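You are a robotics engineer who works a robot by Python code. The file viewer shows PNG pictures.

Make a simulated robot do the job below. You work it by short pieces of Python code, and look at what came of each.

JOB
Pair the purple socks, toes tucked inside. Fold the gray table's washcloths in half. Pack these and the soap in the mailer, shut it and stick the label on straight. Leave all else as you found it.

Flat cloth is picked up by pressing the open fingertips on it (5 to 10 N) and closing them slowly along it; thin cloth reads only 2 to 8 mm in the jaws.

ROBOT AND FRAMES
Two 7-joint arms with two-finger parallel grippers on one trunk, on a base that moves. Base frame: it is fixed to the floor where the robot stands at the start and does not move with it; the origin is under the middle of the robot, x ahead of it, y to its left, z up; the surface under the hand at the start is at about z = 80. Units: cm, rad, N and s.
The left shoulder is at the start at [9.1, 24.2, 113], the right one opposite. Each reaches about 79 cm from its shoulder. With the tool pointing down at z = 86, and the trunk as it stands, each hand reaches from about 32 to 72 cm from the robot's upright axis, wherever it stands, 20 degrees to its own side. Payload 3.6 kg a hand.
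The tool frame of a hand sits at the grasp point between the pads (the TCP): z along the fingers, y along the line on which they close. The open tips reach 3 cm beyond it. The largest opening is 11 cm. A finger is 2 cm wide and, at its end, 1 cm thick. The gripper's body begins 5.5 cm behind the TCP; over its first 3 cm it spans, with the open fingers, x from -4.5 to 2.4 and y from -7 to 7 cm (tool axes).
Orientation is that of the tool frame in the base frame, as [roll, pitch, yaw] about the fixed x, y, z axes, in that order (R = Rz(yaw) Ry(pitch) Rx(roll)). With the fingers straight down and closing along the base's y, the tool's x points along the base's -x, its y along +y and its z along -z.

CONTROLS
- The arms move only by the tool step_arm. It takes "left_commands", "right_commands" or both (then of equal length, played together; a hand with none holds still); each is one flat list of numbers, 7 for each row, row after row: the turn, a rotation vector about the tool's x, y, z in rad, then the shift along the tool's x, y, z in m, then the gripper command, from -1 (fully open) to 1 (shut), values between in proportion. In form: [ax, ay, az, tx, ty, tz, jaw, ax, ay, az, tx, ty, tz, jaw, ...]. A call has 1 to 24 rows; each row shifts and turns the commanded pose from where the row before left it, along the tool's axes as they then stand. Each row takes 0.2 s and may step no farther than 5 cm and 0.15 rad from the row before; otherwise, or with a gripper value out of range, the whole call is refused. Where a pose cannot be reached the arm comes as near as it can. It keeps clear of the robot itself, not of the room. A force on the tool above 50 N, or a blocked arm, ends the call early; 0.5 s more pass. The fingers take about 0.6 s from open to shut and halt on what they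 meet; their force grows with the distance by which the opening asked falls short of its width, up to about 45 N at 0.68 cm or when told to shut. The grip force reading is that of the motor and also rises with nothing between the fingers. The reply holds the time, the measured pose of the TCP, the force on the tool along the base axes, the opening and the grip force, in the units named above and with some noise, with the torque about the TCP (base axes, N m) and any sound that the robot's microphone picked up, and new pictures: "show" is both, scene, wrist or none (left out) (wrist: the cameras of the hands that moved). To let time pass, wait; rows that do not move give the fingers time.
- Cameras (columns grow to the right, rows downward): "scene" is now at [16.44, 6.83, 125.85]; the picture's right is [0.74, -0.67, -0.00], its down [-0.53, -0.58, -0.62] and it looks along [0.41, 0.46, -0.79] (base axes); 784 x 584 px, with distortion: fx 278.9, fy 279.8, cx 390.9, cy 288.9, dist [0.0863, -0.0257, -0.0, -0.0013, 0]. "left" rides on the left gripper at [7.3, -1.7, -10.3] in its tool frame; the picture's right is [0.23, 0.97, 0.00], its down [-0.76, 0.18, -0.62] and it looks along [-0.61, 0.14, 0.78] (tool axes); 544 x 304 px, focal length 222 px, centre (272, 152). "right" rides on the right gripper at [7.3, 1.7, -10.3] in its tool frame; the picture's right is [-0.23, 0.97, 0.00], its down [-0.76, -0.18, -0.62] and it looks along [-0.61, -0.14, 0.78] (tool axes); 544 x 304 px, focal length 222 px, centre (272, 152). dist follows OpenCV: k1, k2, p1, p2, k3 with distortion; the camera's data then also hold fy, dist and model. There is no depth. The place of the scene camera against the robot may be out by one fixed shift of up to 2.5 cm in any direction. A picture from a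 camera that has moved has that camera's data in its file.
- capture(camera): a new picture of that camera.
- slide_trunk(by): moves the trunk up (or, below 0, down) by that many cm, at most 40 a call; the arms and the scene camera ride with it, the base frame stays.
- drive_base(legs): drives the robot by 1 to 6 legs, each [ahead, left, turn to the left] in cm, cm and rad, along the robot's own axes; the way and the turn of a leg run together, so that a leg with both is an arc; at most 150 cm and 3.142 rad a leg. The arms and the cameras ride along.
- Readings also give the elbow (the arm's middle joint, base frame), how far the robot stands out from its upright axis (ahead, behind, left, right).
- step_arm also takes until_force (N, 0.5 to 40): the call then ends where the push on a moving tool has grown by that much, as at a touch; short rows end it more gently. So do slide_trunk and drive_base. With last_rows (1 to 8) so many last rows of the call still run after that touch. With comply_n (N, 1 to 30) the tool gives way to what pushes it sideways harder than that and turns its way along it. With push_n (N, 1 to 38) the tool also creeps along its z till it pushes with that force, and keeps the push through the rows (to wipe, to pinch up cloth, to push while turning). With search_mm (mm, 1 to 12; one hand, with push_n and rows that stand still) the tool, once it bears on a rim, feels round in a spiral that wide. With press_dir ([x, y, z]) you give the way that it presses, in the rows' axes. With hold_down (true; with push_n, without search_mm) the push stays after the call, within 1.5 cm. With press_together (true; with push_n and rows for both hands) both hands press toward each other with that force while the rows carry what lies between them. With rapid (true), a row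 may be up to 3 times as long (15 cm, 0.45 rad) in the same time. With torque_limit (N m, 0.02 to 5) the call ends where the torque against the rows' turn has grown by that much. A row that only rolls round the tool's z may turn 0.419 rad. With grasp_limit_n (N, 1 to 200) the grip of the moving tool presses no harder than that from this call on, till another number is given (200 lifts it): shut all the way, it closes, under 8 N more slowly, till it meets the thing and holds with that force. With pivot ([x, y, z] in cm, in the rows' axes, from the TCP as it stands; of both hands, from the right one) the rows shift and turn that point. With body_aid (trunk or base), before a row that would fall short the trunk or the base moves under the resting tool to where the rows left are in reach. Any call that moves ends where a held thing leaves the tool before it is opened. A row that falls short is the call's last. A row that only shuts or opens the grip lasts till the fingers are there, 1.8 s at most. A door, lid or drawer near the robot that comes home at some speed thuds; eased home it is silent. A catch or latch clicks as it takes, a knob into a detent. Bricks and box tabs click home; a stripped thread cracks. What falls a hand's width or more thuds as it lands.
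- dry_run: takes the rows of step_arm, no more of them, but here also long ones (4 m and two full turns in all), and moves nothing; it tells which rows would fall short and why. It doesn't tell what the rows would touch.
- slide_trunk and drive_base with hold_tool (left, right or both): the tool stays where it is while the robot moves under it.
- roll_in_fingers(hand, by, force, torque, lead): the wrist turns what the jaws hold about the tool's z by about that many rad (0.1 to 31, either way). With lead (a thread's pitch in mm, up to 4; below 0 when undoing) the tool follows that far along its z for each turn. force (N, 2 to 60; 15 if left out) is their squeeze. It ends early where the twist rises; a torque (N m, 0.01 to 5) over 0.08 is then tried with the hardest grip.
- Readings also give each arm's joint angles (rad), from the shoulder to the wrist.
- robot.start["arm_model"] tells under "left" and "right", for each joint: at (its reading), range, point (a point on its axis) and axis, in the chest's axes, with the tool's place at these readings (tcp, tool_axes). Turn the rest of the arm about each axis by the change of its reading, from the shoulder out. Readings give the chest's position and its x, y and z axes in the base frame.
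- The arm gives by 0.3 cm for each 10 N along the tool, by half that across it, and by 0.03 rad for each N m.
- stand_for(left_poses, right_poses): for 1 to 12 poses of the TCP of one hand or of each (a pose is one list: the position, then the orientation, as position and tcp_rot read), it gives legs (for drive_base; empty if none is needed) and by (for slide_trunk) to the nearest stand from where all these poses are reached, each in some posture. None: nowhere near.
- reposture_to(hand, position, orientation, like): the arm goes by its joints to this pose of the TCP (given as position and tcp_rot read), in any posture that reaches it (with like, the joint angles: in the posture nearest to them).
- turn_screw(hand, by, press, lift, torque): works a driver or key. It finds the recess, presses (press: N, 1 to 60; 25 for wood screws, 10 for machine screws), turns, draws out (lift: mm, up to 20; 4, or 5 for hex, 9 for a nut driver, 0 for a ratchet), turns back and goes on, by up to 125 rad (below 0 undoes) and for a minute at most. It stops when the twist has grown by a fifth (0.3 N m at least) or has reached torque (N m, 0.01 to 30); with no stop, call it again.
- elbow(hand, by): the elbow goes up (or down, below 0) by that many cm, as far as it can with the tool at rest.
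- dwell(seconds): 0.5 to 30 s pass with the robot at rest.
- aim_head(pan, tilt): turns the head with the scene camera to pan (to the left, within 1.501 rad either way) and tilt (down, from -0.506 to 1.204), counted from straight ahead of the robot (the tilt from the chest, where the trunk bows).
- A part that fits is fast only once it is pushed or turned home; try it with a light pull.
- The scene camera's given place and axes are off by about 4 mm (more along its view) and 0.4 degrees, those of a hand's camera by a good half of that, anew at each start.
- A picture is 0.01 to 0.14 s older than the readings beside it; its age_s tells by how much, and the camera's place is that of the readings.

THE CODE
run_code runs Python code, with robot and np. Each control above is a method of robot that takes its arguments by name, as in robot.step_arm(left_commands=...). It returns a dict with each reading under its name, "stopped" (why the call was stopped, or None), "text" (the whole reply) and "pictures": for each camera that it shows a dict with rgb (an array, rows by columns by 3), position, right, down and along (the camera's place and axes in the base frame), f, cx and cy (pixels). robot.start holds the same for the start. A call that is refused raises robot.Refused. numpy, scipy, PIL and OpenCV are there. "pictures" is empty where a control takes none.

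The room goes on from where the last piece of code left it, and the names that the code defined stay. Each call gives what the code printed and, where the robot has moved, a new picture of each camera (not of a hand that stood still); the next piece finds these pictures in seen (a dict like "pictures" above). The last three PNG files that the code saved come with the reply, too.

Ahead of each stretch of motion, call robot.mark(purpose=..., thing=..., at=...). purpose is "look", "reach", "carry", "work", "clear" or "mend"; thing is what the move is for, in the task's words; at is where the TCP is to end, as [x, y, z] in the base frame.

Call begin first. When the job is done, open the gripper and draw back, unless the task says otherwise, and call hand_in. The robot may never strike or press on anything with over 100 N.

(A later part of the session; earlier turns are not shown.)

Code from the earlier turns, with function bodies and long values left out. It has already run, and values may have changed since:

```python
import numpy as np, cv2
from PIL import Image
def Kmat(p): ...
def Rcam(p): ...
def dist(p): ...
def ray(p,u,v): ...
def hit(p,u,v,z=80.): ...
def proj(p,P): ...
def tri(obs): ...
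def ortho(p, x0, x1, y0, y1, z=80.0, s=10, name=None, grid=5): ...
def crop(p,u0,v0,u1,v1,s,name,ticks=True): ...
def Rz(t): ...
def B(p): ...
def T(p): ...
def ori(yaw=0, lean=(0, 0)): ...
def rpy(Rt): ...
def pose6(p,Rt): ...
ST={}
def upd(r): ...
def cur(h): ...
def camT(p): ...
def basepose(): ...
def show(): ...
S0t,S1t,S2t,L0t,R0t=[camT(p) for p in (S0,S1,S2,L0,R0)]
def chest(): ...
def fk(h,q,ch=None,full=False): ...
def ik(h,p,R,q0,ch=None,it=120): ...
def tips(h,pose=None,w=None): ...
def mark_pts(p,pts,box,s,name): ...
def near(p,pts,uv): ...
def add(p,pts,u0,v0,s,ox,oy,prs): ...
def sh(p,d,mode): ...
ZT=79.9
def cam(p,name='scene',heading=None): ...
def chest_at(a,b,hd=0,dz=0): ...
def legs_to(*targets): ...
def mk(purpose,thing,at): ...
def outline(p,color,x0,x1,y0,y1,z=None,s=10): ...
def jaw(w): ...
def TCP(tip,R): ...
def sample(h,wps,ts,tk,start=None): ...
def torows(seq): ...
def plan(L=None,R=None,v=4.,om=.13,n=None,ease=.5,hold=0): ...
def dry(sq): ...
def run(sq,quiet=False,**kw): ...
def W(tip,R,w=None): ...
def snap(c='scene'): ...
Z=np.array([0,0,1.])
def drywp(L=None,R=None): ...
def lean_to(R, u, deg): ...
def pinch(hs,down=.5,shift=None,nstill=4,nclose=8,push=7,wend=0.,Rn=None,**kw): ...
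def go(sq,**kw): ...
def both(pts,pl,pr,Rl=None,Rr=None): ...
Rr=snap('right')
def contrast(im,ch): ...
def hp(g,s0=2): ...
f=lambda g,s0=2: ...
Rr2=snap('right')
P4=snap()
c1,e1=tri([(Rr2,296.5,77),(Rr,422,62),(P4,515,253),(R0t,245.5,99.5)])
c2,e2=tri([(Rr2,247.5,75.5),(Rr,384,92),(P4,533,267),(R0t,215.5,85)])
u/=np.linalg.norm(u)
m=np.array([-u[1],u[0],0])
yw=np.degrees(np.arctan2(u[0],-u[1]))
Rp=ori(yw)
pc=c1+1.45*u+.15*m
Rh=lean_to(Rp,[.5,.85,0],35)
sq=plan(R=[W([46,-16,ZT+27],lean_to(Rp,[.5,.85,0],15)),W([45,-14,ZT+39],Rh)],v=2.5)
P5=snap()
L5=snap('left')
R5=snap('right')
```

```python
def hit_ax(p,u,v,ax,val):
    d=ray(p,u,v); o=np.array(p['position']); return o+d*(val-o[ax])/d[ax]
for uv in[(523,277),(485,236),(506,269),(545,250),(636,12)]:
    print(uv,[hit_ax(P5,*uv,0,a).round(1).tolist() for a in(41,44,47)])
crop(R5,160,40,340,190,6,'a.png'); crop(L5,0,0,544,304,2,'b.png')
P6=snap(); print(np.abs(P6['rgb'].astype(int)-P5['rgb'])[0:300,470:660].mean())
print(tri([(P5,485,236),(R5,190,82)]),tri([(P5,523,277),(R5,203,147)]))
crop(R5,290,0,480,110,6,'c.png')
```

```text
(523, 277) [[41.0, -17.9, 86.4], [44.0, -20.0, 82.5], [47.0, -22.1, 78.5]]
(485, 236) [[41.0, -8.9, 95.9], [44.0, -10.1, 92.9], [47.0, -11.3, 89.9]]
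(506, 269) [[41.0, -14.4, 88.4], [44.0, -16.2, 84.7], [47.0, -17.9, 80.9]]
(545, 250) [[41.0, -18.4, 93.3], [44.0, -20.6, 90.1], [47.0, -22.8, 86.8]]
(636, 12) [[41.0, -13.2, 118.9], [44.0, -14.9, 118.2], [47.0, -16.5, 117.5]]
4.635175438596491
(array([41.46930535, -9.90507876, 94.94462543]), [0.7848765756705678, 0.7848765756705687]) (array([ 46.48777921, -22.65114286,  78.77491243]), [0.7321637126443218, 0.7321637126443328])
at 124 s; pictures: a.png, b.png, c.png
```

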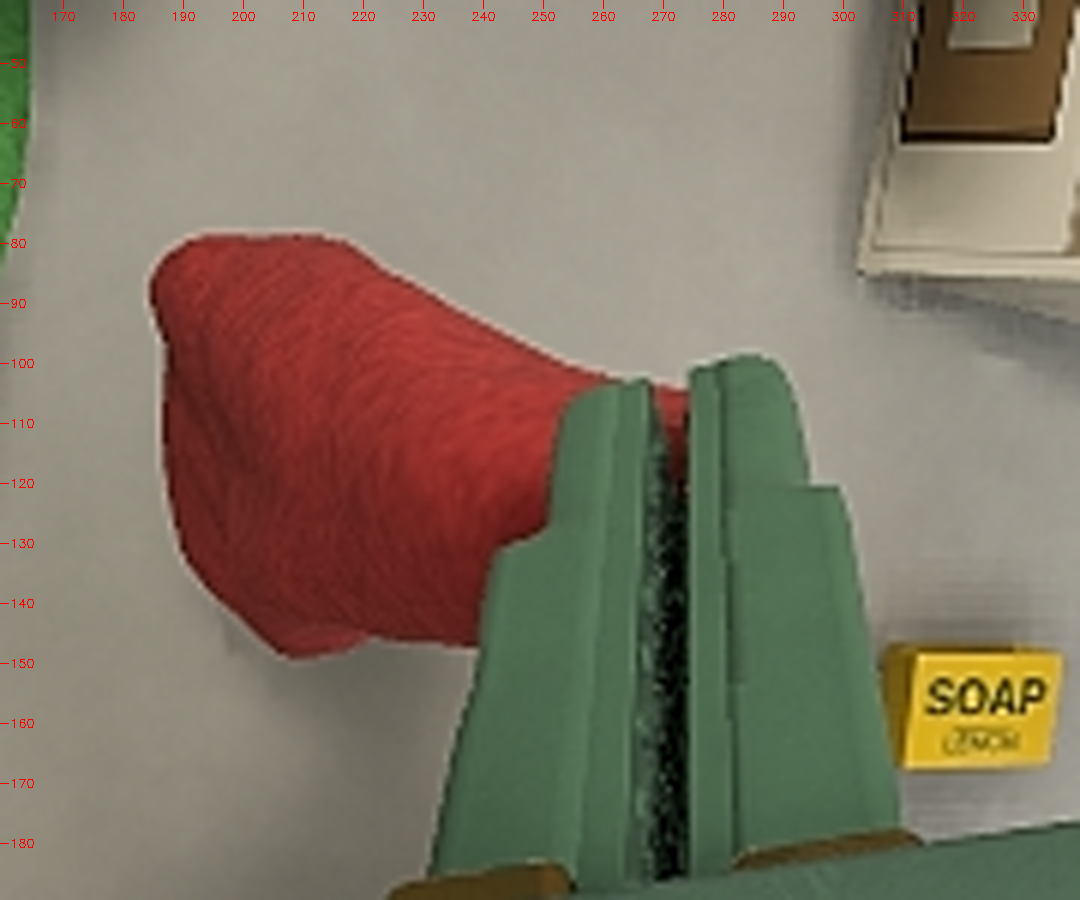

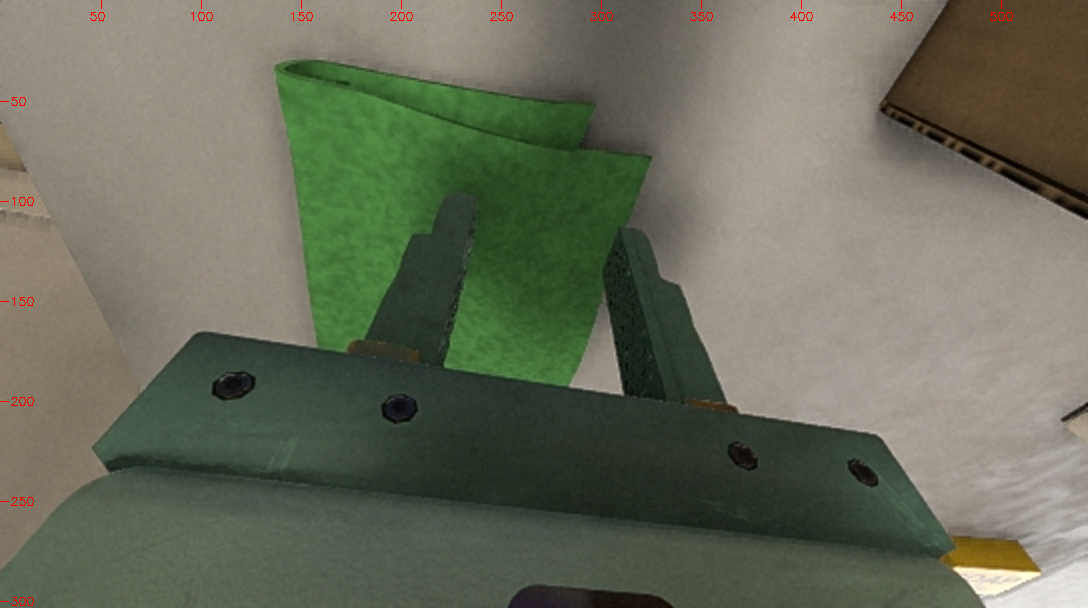

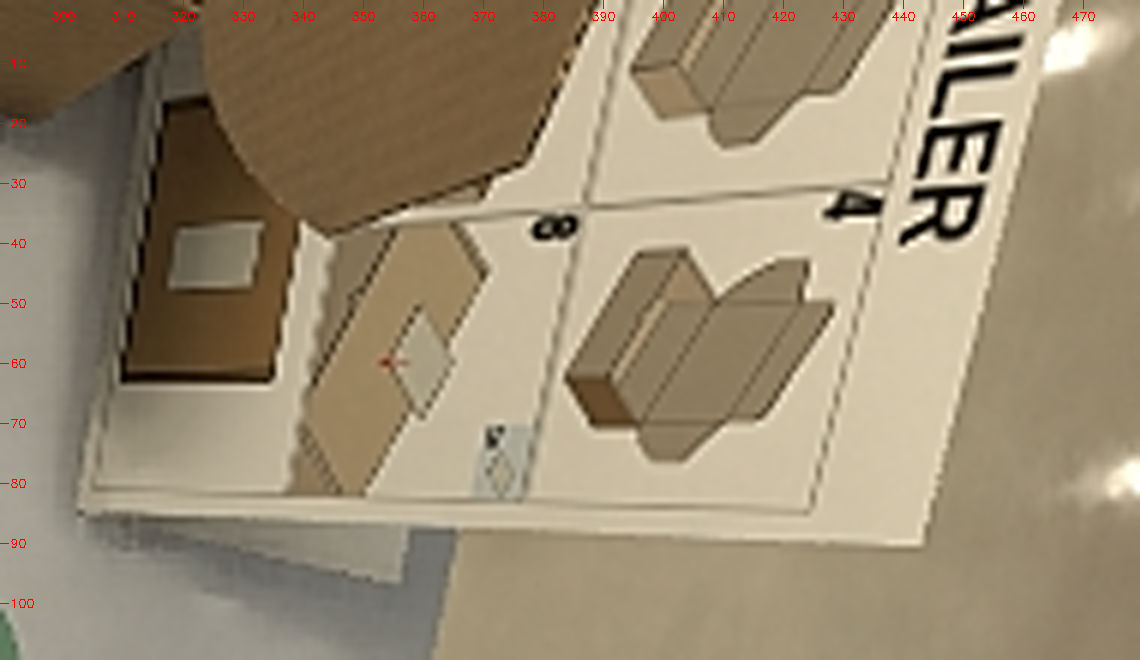

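```python
robot.dwell(seconds=1.5)
P7=snap(); R7=snap('right')
Image.fromarray(np.hstack([cv2.resize(p['rgb'][0:330,440:680],None,fx=2.6,fy=2.6,interpolation=cv2.INTER_CUBIC) for p in(P6,P7)])).save('a.png')
crop(R7,160,40,340,190,6,'b.png')
```

```text
at 128 s; pictures: scene, a.png, b.png
```

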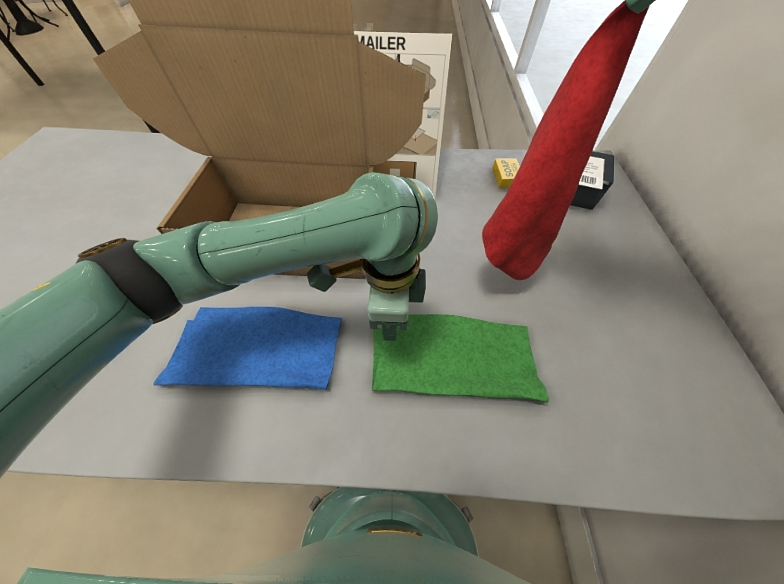

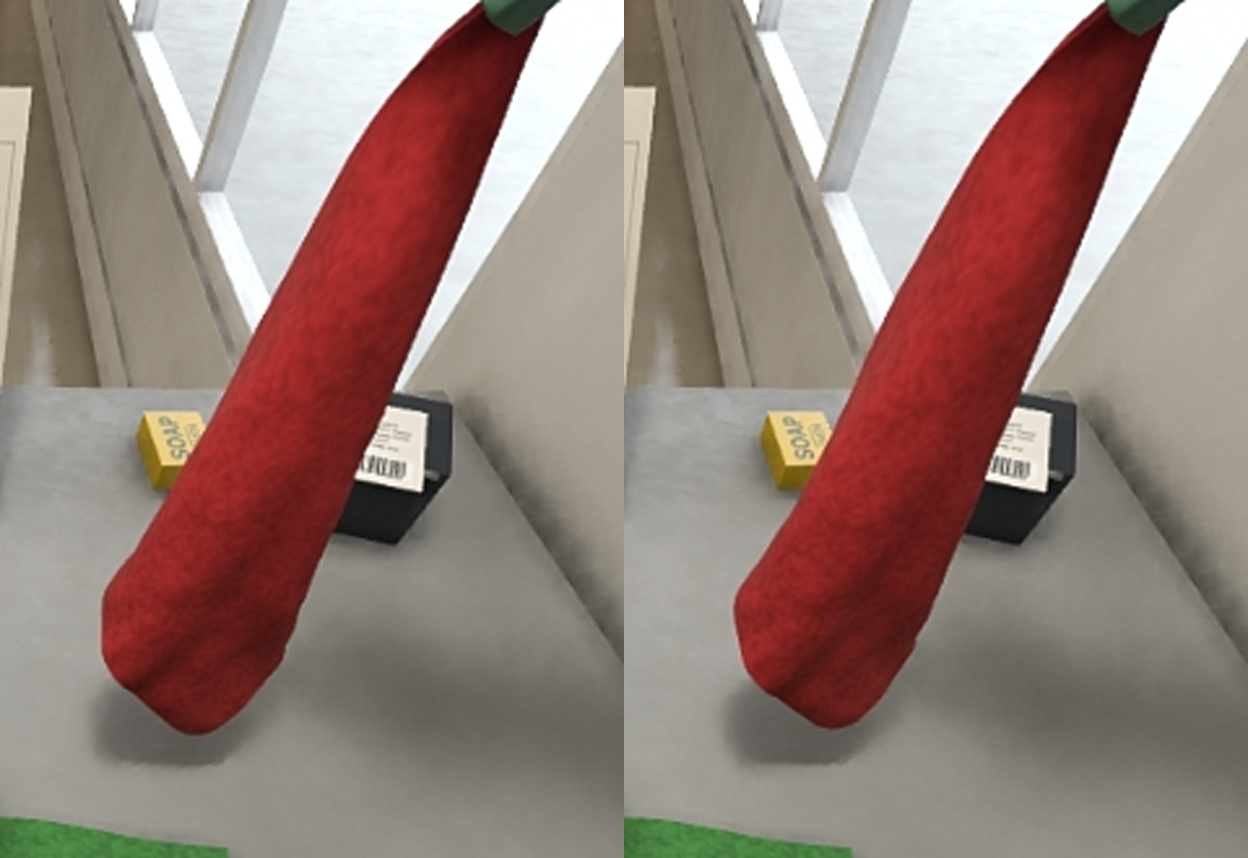

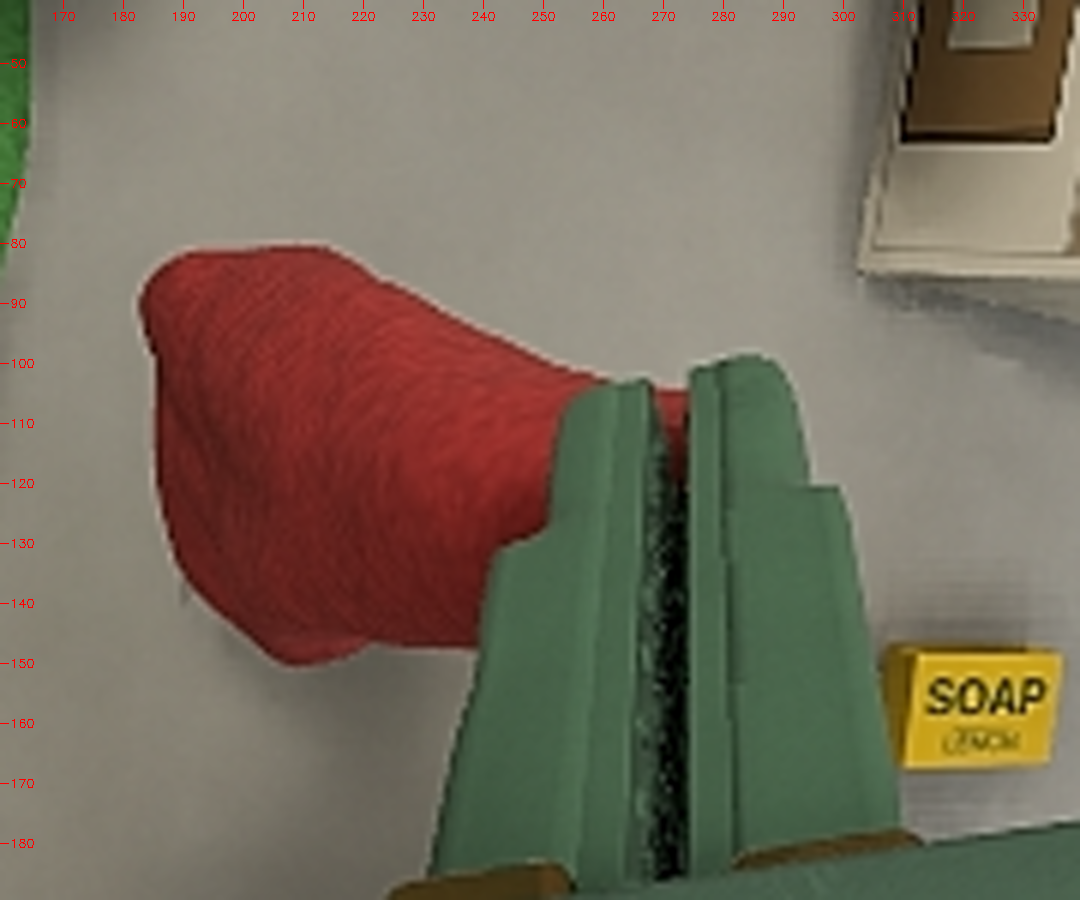

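```python
mk('carry','the red washcloth',[36,50,131])
r=upd(robot.slide_trunk(by=10)); show(); print(ST['stands out'],ST['chest axes'],ST['trunk travel left (down, up)'])
r=upd(robot.drive_base(legs=legs_to((-17,14,0),(-17,66,0)))); show()
```

```text
left p [32.49  4.4  97.82] z [-0. -0. -1.] y [ 1.    0.01 -0.  ] F [-0.2  0.2  0.4] w 4.55 g 0.0 q [ 1.61  0.3  -1.69  1.79  2.01 -1.74  0.48] el [ 28.  33. 121.]
right p [ 44.26 -15.59 131.19] z [ 0.29  0.49 -0.82] y [0.8  0.34 0.49] F [-0.1 -0.5 -0.6] w 0.26 g 44.2 q [ 2.11  0.78 -1.44  1.51 -1.66  1.7  -1.74] el [ 19. -42. 134.]
base [-8.722e+00  2.335e+00 -3.000e-03] chest [ -4.7   2.2 123.4] clock 129.7 stopped None
[57.0, 31.0, 36.0, 51.0] [[0.9469, 0.3024, -0.109], [-0.3042, 0.9526, 0.0002], [0.1039, 0.033, 0.994]] [-34.7, 41.6]
left p [23.91 68.24 97.91] z [-0. -0. -1.] y [ 1.    0.01 -0.  ] F [-0.1  0.1  0. ] w 4.55 g 0.0 q [ 1.61  0.3  -1.69  1.8   2.01 -1.74  0.48] el [ 19.  97. 121.]
right p [ 35.68  48.29 131.38] z [ 0.29  0.5  -0.82] y [0.81 0.34 0.49] F [ 0.3  0.2 -0.8] w 0.26 g 45.4 q [ 2.11  0.78 -1.44  1.51 -1.65  1.7  -1.74] el [ 11.  22. 134.]
base [-1.7492e+01  6.5604e+01  2.0000e-03] chest [-13.3  66.  123.4] clock 133.9 stopped None
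at 134 s; pictures: scene, right, left
```

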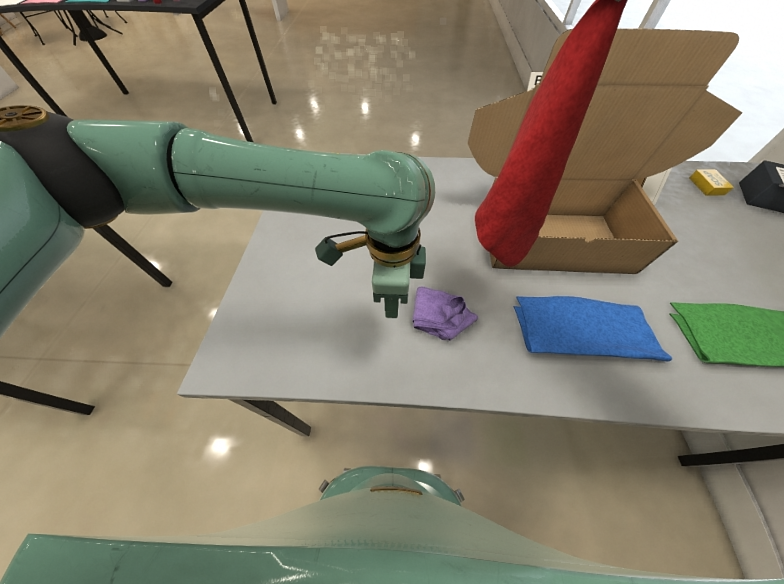

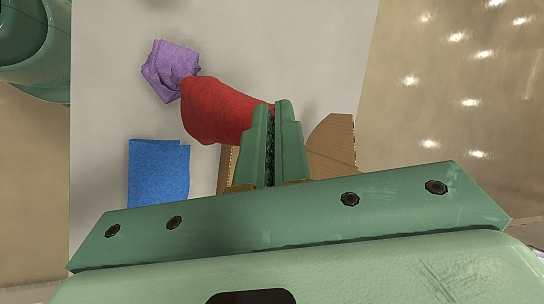

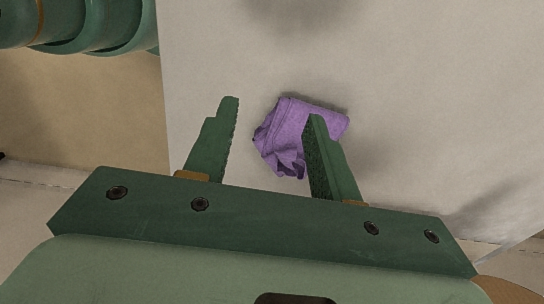

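```python
p_,R_=cur('right')
def roll(R,deg): return R@Rz(np.radians(deg))
Rend=lean_to(ori(-242),[.45,.9,0],25)
Rmid=lean_to(ori(-152),[.5,.85,0],30)
Rl1=lean_to(ori(-45),[.7,-.7,0],45)
mk('work','spread the red washcloth',[39,60,126])
sq=plan(R=[W([38,55,126.5],Rmid),W([40,61,123],Rend)],L=[W([23,76,99],lean_to(ori(-68),[.7,-.7,0],20),3.5),W([24,80,102],Rl1,3.5)],v=3,om=.14)
r=go(sq); robot.dwell(seconds=1.5)
P8=snap(); L8=snap('left'); show()
```

```text
left tip [ 24.02  79.86 102.05] err [ 0.02 -0.14  0.05] 0.003 F [ 0.2 -0.1  0. ] w 3.56 g 0.1 el [  2. 118. 118.]
  right tip [ 39.96  60.8  122.98] err [-0.05 -0.2  -0.02] 0.004 F [ 0.2 -0.2 -0.9] w 0.26 g 45.1 el [ 17.  33. 133.]
  rows 27 t 140.3 stopped None ["left joints allow a turn about the tool's z of: [4.363, -2.094]", "right joints allow a turn about the tool's z of: [1.571, -4.363]"]
left p [ 22.52  81.36 104.17] z [ 0.5  -0.5  -0.71] y [0.71 0.71 0.  ] F [ 0.2 -0.1  0. ] w 3.56 g 0.1 q [ 1.32  1.18 -1.43  2.48  1.16 -1.05  0.96] el [  2. 118. 118.]
right p [ 39.38  59.67 125.7 ] z [ 0.19  0.38 -0.91] y [-0.85 -0.4  -0.34] F [ 0.2 -0.2 -0.9] w 0.26 g 45.1 q [ 1.98  0.38 -1.41  1.25 -1.86  1.79  1.46] el [ 17.  33. 133.]
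base [-1.7495e+01  6.5562e+01  2.0000e-03] chest [-13.3  65.8 123.4] clock 140.3 stopped None
at 142 s; pictures: scene, right, left
```

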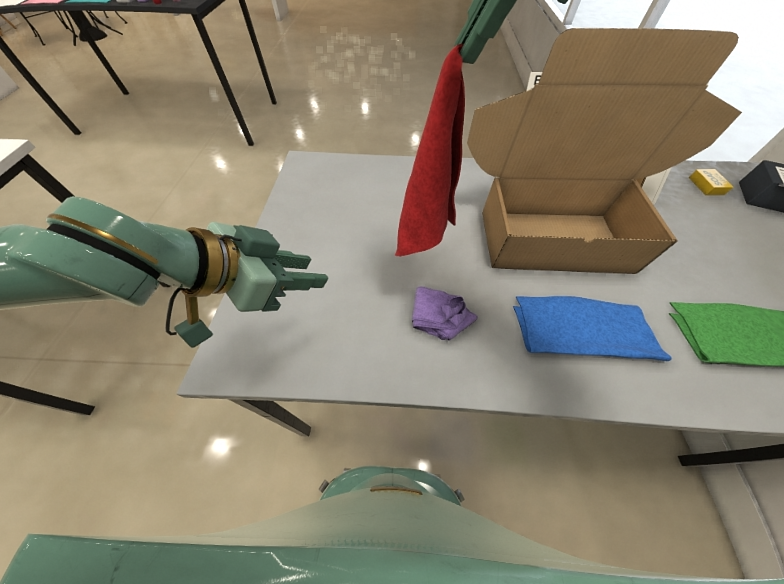

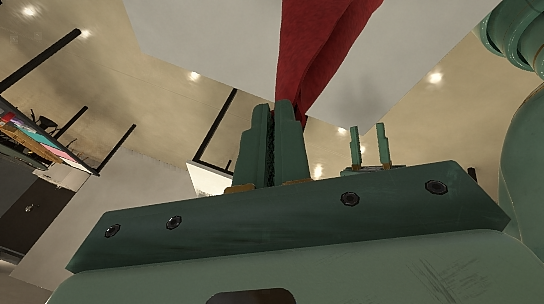

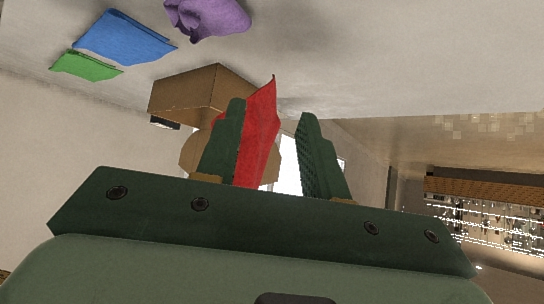

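```python
P8=snap(); L8=snap('left'); R8=snap('right')
crop(P8,360,30,520,270,5,'a.png'); crop(L8,200,50,340,200,7,'b.png'); crop(R8,240,0,400,140,7,'c.png')
print(tri([(P8,396.5,256),(L8,274,74)]))
for uv in[(455,225),(448,219),(441,243),(462,170)]: print(uv,[hit_ax(P8,*uv,0,a).round(1).tolist() for a in(34,37,40,43)])
```

```text
(array([37.56764137, 67.95332826, 90.19163218]), [0.09416328485741018, 0.0941632848574062])
(455, 225) [[34.0, 58.1, 102.7], [37.0, 57.4, 99.9], [40.0, 56.6, 97.2], [43.0, 55.9, 94.4]]
(448, 219) [[34.0, 59.5, 104.0], [37.0, 58.9, 101.3], [40.0, 58.3, 98.6], [43.0, 57.6, 95.9]]
(441, 243) [[34.0, 59.8, 98.3], [37.0, 59.2, 95.2], [40.0, 58.6, 92.0], [43.0, 58.0, 88.8]]
(462, 170) [[34.0, 59.1, 112.7], [37.0, 58.5, 110.7], [40.0, 57.8, 108.8], [43.0, 57.2, 106.8]]
at 143 s; pictures: a.png, b.png, c.png
```

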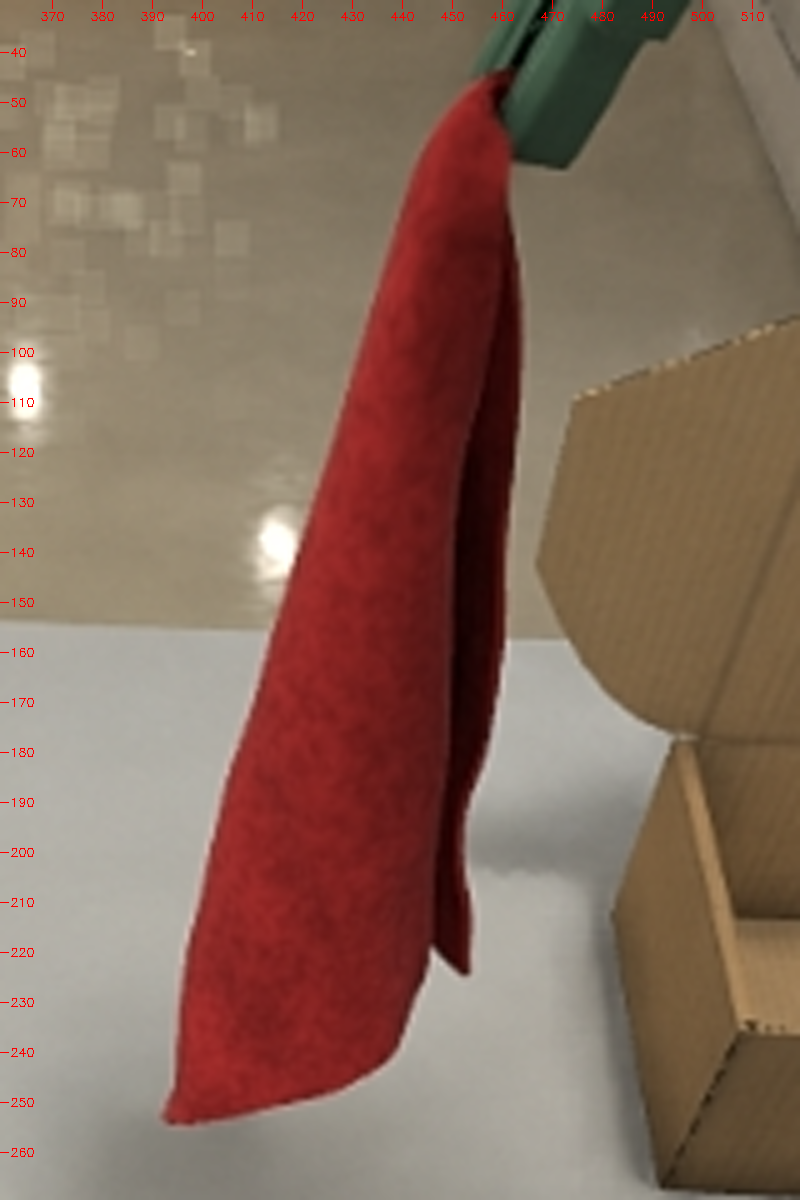

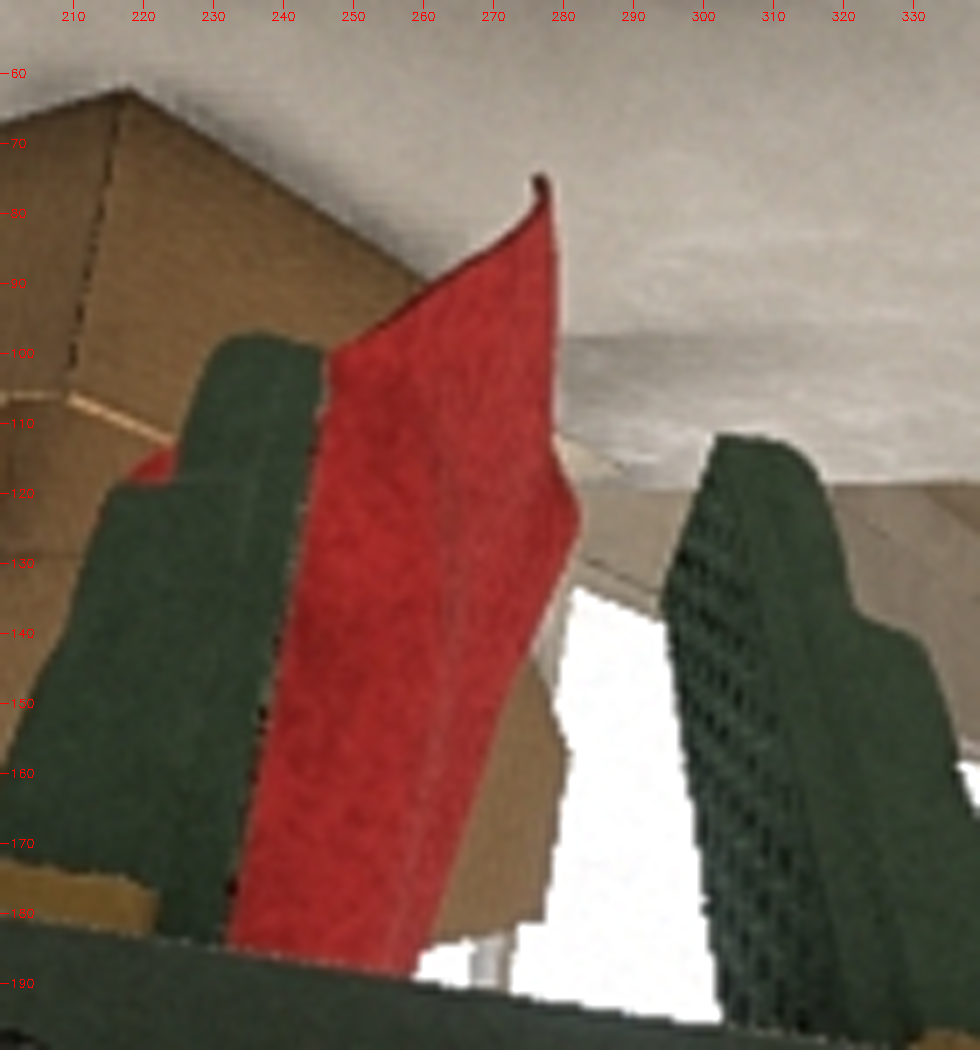

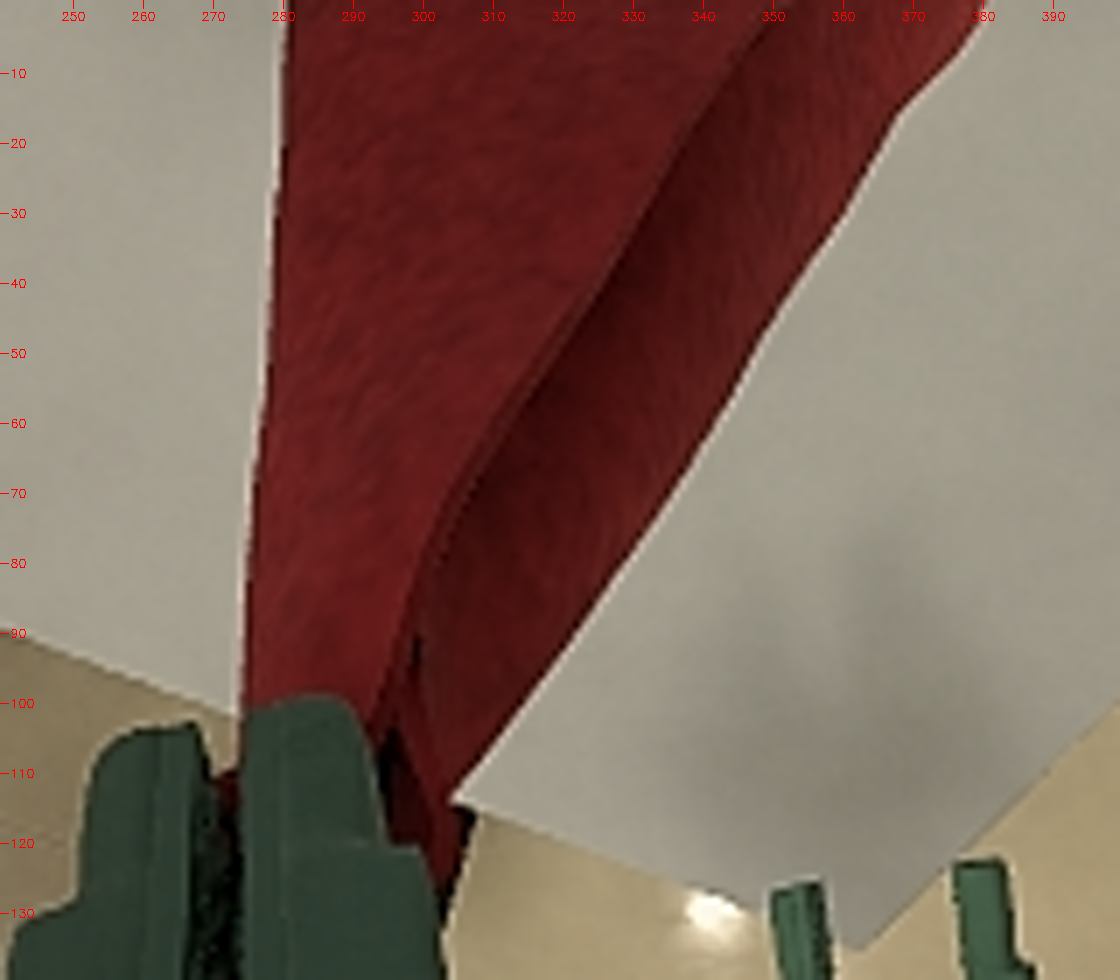

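```python
tipR=cur('right')[0]+3*cur('right')[1][:,2]
for n,o in[('C',[(P8,392,253),(L8,277,74)]),('D',[(P8,453,224.5),(L8,217,118)]),('curl',[(P8,440,238),(L8,240,103)])]:
    X,e_=tri(o); print(n,X.round(1),np.round(e_,2),np.linalg.norm(X-tipR).round(1))
for a in(36,38,40,42,44,46):
    X=hit_ax(P8,453,224.5,0,a); print(X.round(1),proj(L8,X).round(0),np.linalg.norm(X-tipR).round(1))
for t in(25,28,31,34):
    X=L8['position']+ray(L8,282,124)*t; print('L bulge',X.round(1),proj(P8,X).round(0),np.linalg.norm(X-tipR).round(1))
crop(R8,0,0,544,304,2,'a.png')
```

```text
C [37.6 68.8 90.6] [0.23 0.23] 33.4
D [38.2 57.  97.6] [1.03 1.03] 25.7
curl [40.1 59.  93.3] [0.02 0.02] 29.7
[ 36.  58. 101.] [[211. 138.]] 22.5
[38.  57.5 99.1] [[220. 130.]] 24.2
[40.  57.  97.3] [[229. 124.]] 26.0
[42.  56.6 95.4] [[236. 118.]] 28.0
[44.  56.1 93.6] [[243. 112.]] 30.1
[46.  55.6 91.7] [[249. 107.]] 32.3
L bulge [ 32.2  74.9 100.1] [[356. 240.]] 28.0
L bulge [34.5 73.2 99.3] [[368. 234.]] 27.3
L bulge [36.9 71.5 98.6] [[378. 228.]] 26.8
L bulge [39.3 69.8 97.8] [[388. 223.]] 26.7
at 143 s; pictures: a.png
```

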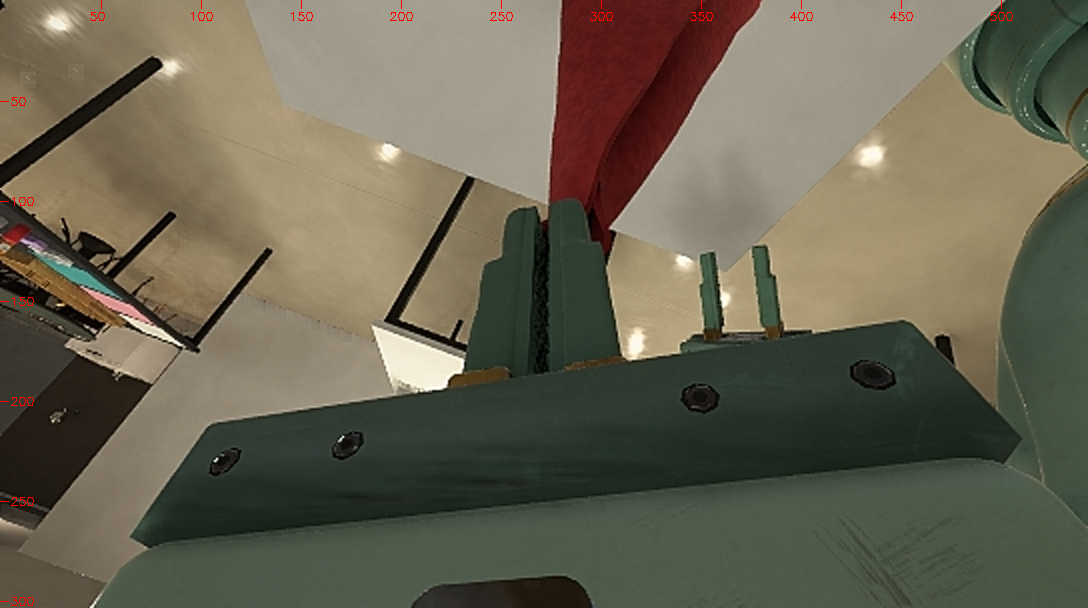

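```python
mk('work','spread the red washcloth',[45,64,93])
r=upd(robot.drive_base(legs=legs_to((-14.5,76,0))))
dv=np.array([.6,-.8,0]); S_=np.array([27.5,87.5,ZT])
Ra=lean_to(ori(-180),[0,1,0],20); Rb=lean_to(ori(-118),-dv,15)
sq=plan(R=[W([36,79,120],Ra),W(S_+37*Z,Rb)],L=[W([25,100,101],lean_to(ori(-40),[.7,-.7,0],25),4),W([27,107,98],lean_to(ori(-35),[.7,-.7,0],10),4)],v=3,om=.14)
r=go(sq); robot.dwell(seconds=1)
P9=snap(); crop(P9,240,20,480,330,4,'a.png'); show()
```

```text
left tip [ 26.95 106.99  98.  ] err [-0.06 -0.02  0.01] 0.004 F [-0.2 -0.   0.1] w 3.85 g 0.1 el [  3. 129. 121.]
  right tip [ 27.55  87.5  116.89] err [ 0.05 -0.   -0.01] 0.003 F [-0.  -0.4 -0.1] w 0.26 g 45.3 el [ 21.  56. 134.]
  rows 19 t 149.5 stopped None ["left joints allow a turn about the tool's z of: [3.665, -2.269]", "right joints allow a turn about the tool's z of: [3.316, -2.618]"]
left p [ 26.57 107.35 100.96] z [ 0.12 -0.12 -0.99] y [ 0.57  0.82 -0.03] F [-0.2 -0.   0.1] w 3.85 g 0.1 q [ 1.48  1.28 -1.47  2.14  1.94 -1.62  0.73] el [  3. 129. 121.]
right p [ 28.01  86.88 119.79] z [-0.16  0.21 -0.97] y [ 0.86 -0.44 -0.24] F [-0.  -0.4 -0.1] w 0.26 g 45.3 q [ 2.01 -0.04 -1.52  1.25 -1.66  1.87 -0.35] el [ 21.  56. 134.]
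base [-1.4334e+01  7.6194e+01  4.0000e-03] chest [-10.3  76.2 123.5] clock 149.5 stopped None
at 151 s; pictures: scene, right, left, a.png
```

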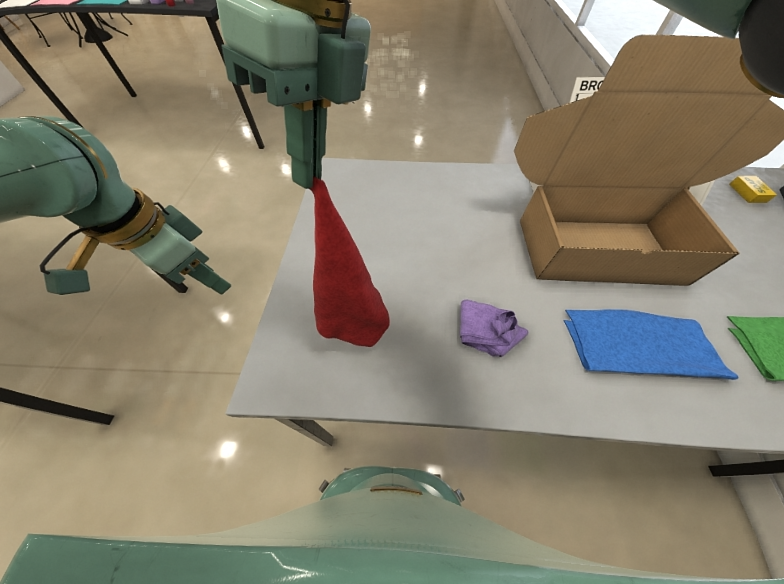

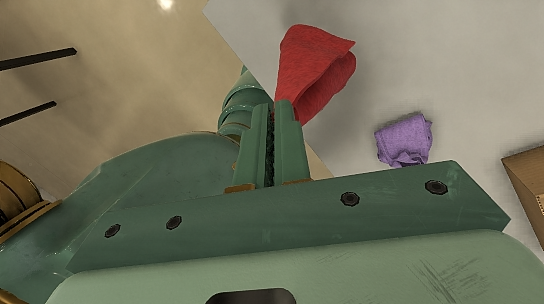

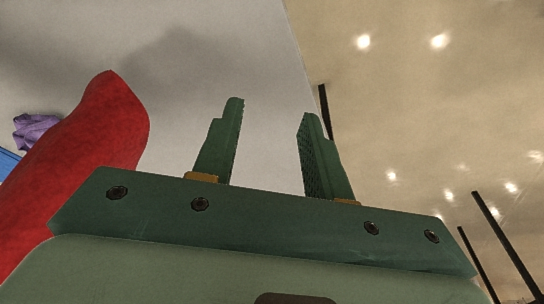

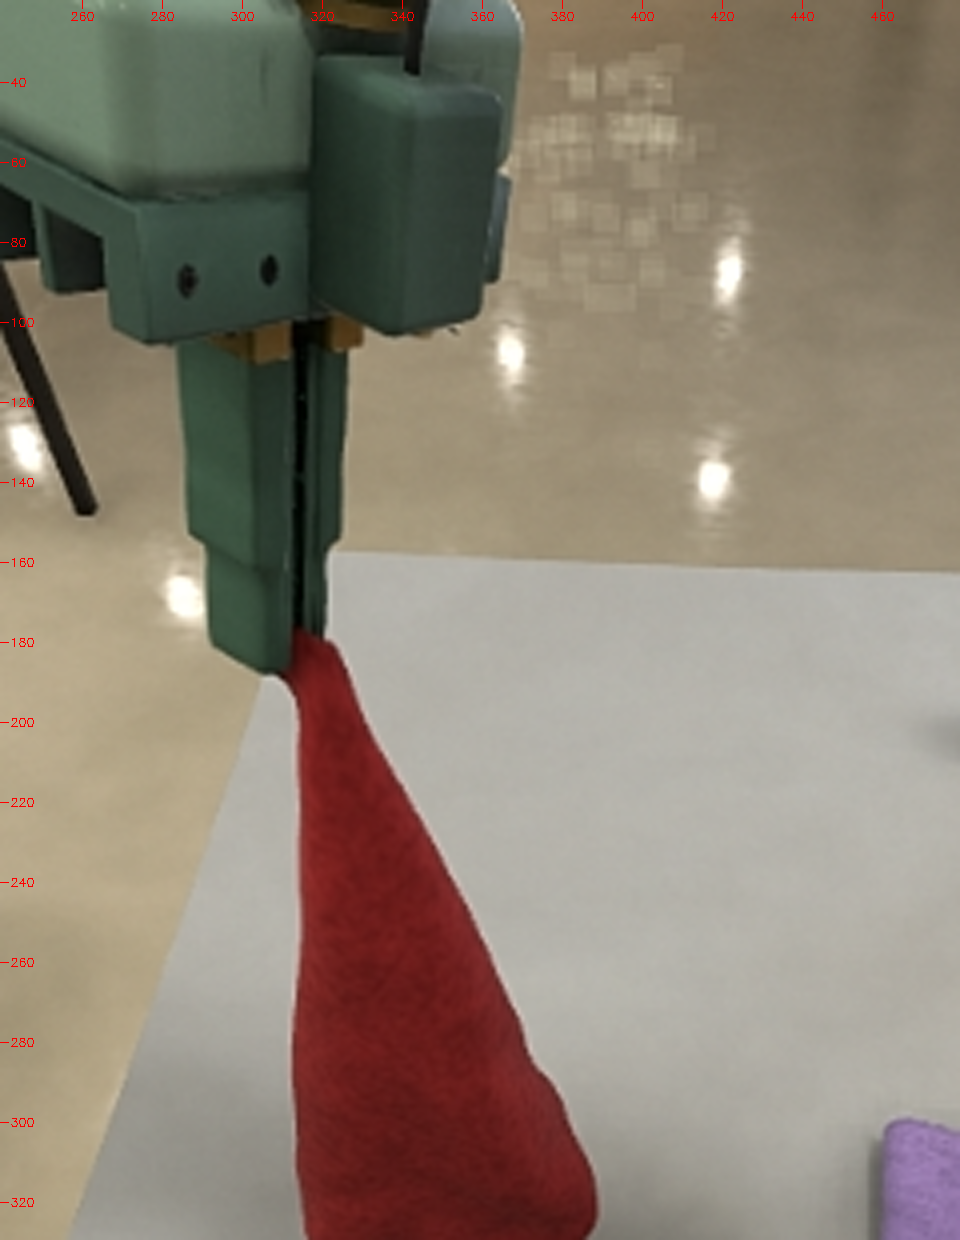

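```python
R9=snap('right'); P9=snap(); L9=snap('left')
crop(R9,250,10,390,140,8,'a.png'); crop(P9,290,170,410,360,5,'b.png'); crop(L9,0,50,180,220,5,'c.png')
tipR=cur('right')[0]+3*cur('right')[1][:,2]
for uv in[(356,42),(296,25),(355,60),(281,42)]:
    for z in(94,91,88,85):
        X=hit(R9,*uv,z); print(uv,X.round(1),round(np.linalg.norm(X-tipR),1),proj(P9,X).round(0),proj(L9,X).round(0))
```

```text
(356, 42) [33.  84.5 94. ] 23.7 [[362. 272.]] [[132. 176.]]
(356, 42) [32.9 84.  91. ] 26.7 [[365. 282.]] [[140. 159.]]
(356, 42) [32.7 83.5 88. ] 29.6 [[369. 291.]] [[146. 144.]]
(356, 42) [32.6 83.  85. ] 32.6 [[372. 299.]] [[151. 130.]]
(296, 25) [27.7 91.5 94. ] 23.2 [[319. 293.]] [[141. 136.]]
(296, 25) [27.1 91.6 91. ] 26.2 [[321. 305.]] [[150. 114.]]
(296, 25) [26.6 91.7 88. ] 29.2 [[324. 315.]] [[158.  94.]]
(296, 25) [26.  91.8 85. ] 32.2 [[326. 325.]] [[165.  77.]]
(355, 60) [31.7 82.4 94. ] 23.8 [[372. 278.]] [[113. 173.]]
(355, 60) [31.5 81.8 91. ] 26.8 [[376. 288.]] [[120. 156.]]
(355, 60) [31.2 81.1 88. ] 29.8 [[380. 297.]] [[126. 141.]]
(355, 60) [31.  80.5 85. ] 32.8 [[383. 306.]] [[132. 127.]]
(281, 42) [24.6 91.1 94. ] 23.4 [[317. 309.]] [[113. 114.]]
(281, 42) [23.8 91.2 91. ] 26.4 [[320. 321.]] [[123.  90.]]
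(281, 42) [22.9 91.3 88. ] 29.5 [[322. 333.]] [[131.  68.]]
(281, 42) [22.1 91.3 85. ] 32.6 [[324. 343.]] [[138.  49.]]
at 153 s; pictures: a.png, b.png, c.png
```

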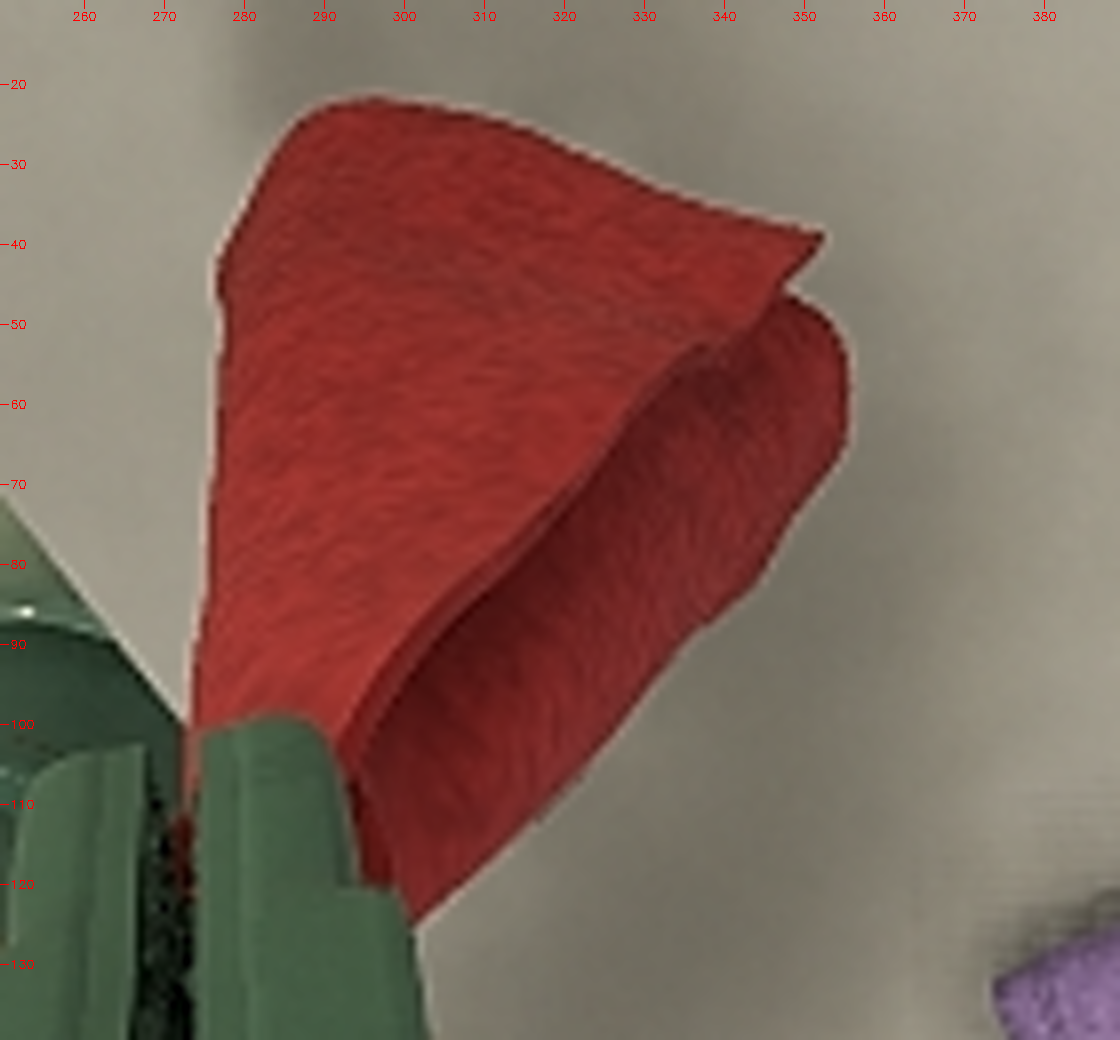

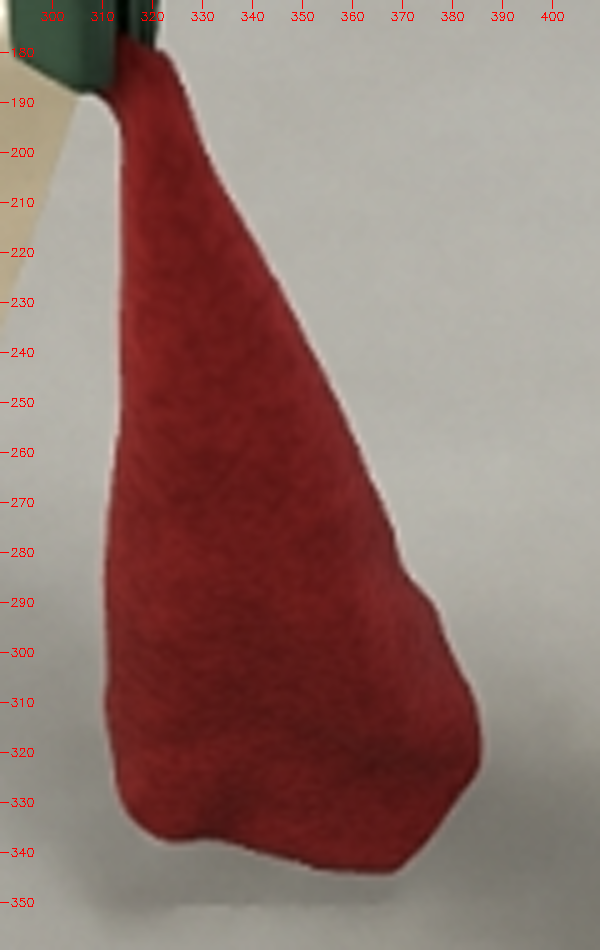

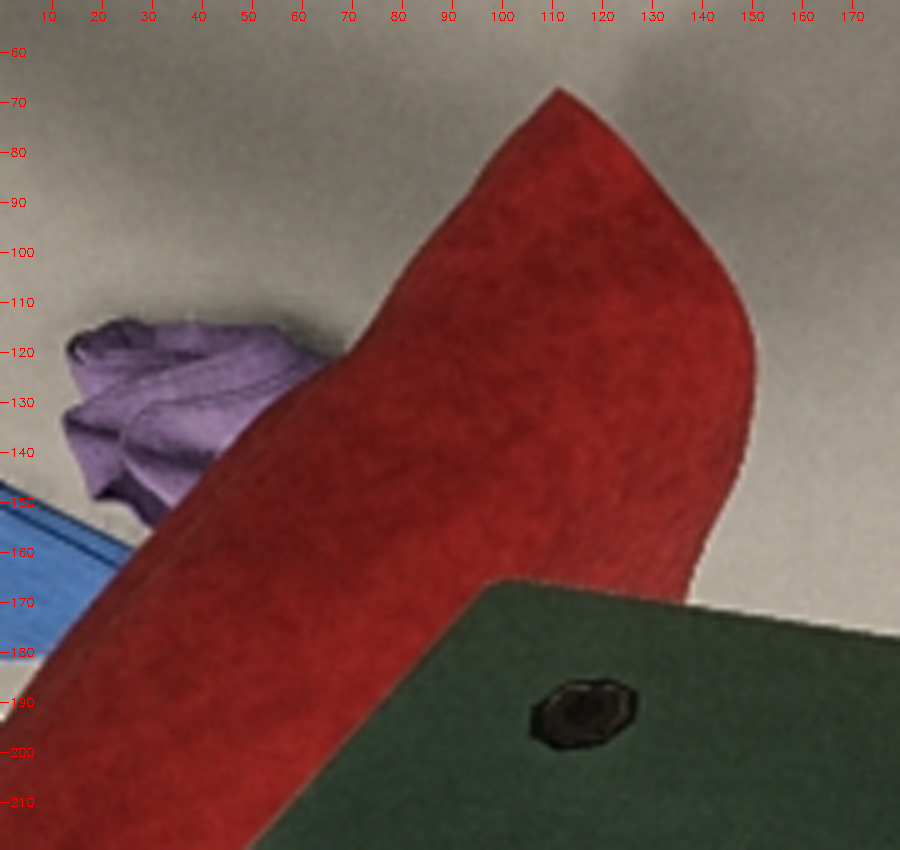

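```python
dv=np.array([.55,-.835,0])
mk('work','spread the red washcloth',S_+30.5*dv+11*Z)
Rd=ori(-42)
sq=plan(R=[W(S_+.6*dv+35.3*Z,lean_to(Rd,[0,1,0],14)),W(S_+3*dv+32*Z,lean_to(Rd,[0,1,0],12)),W(S_+13*dv+24*Z,lean_to(Rd,-dv,10)),W(S_+23*dv+14.5*Z,lean_to(Rd,-dv,10)),W(S_+30*dv+8*Z,lean_to(Rd,-dv,10))],v=2.6,om=.12,ease=.3)
r=go(sq)
P=snap(); ortho(P,15,55,55,100,z=ZT+.5,s=24,name='a.png',grid=2); crop(P,280,220,500,380,5,'b.png')
```

```text
right tip [43.99 62.4  88.01] err [-0.01 -0.05  0.12] 0.003 F [ 0.5 -0.1  0.2] w 0.26 g 44.8 el [ 22.  46. 119.]
  rows 28 t 159.1 stopped None ["right joints allow a turn about the tool's z of: [5.411, -0.698]"]
at 159 s; pictures: scene, right, a.png, b.png
```

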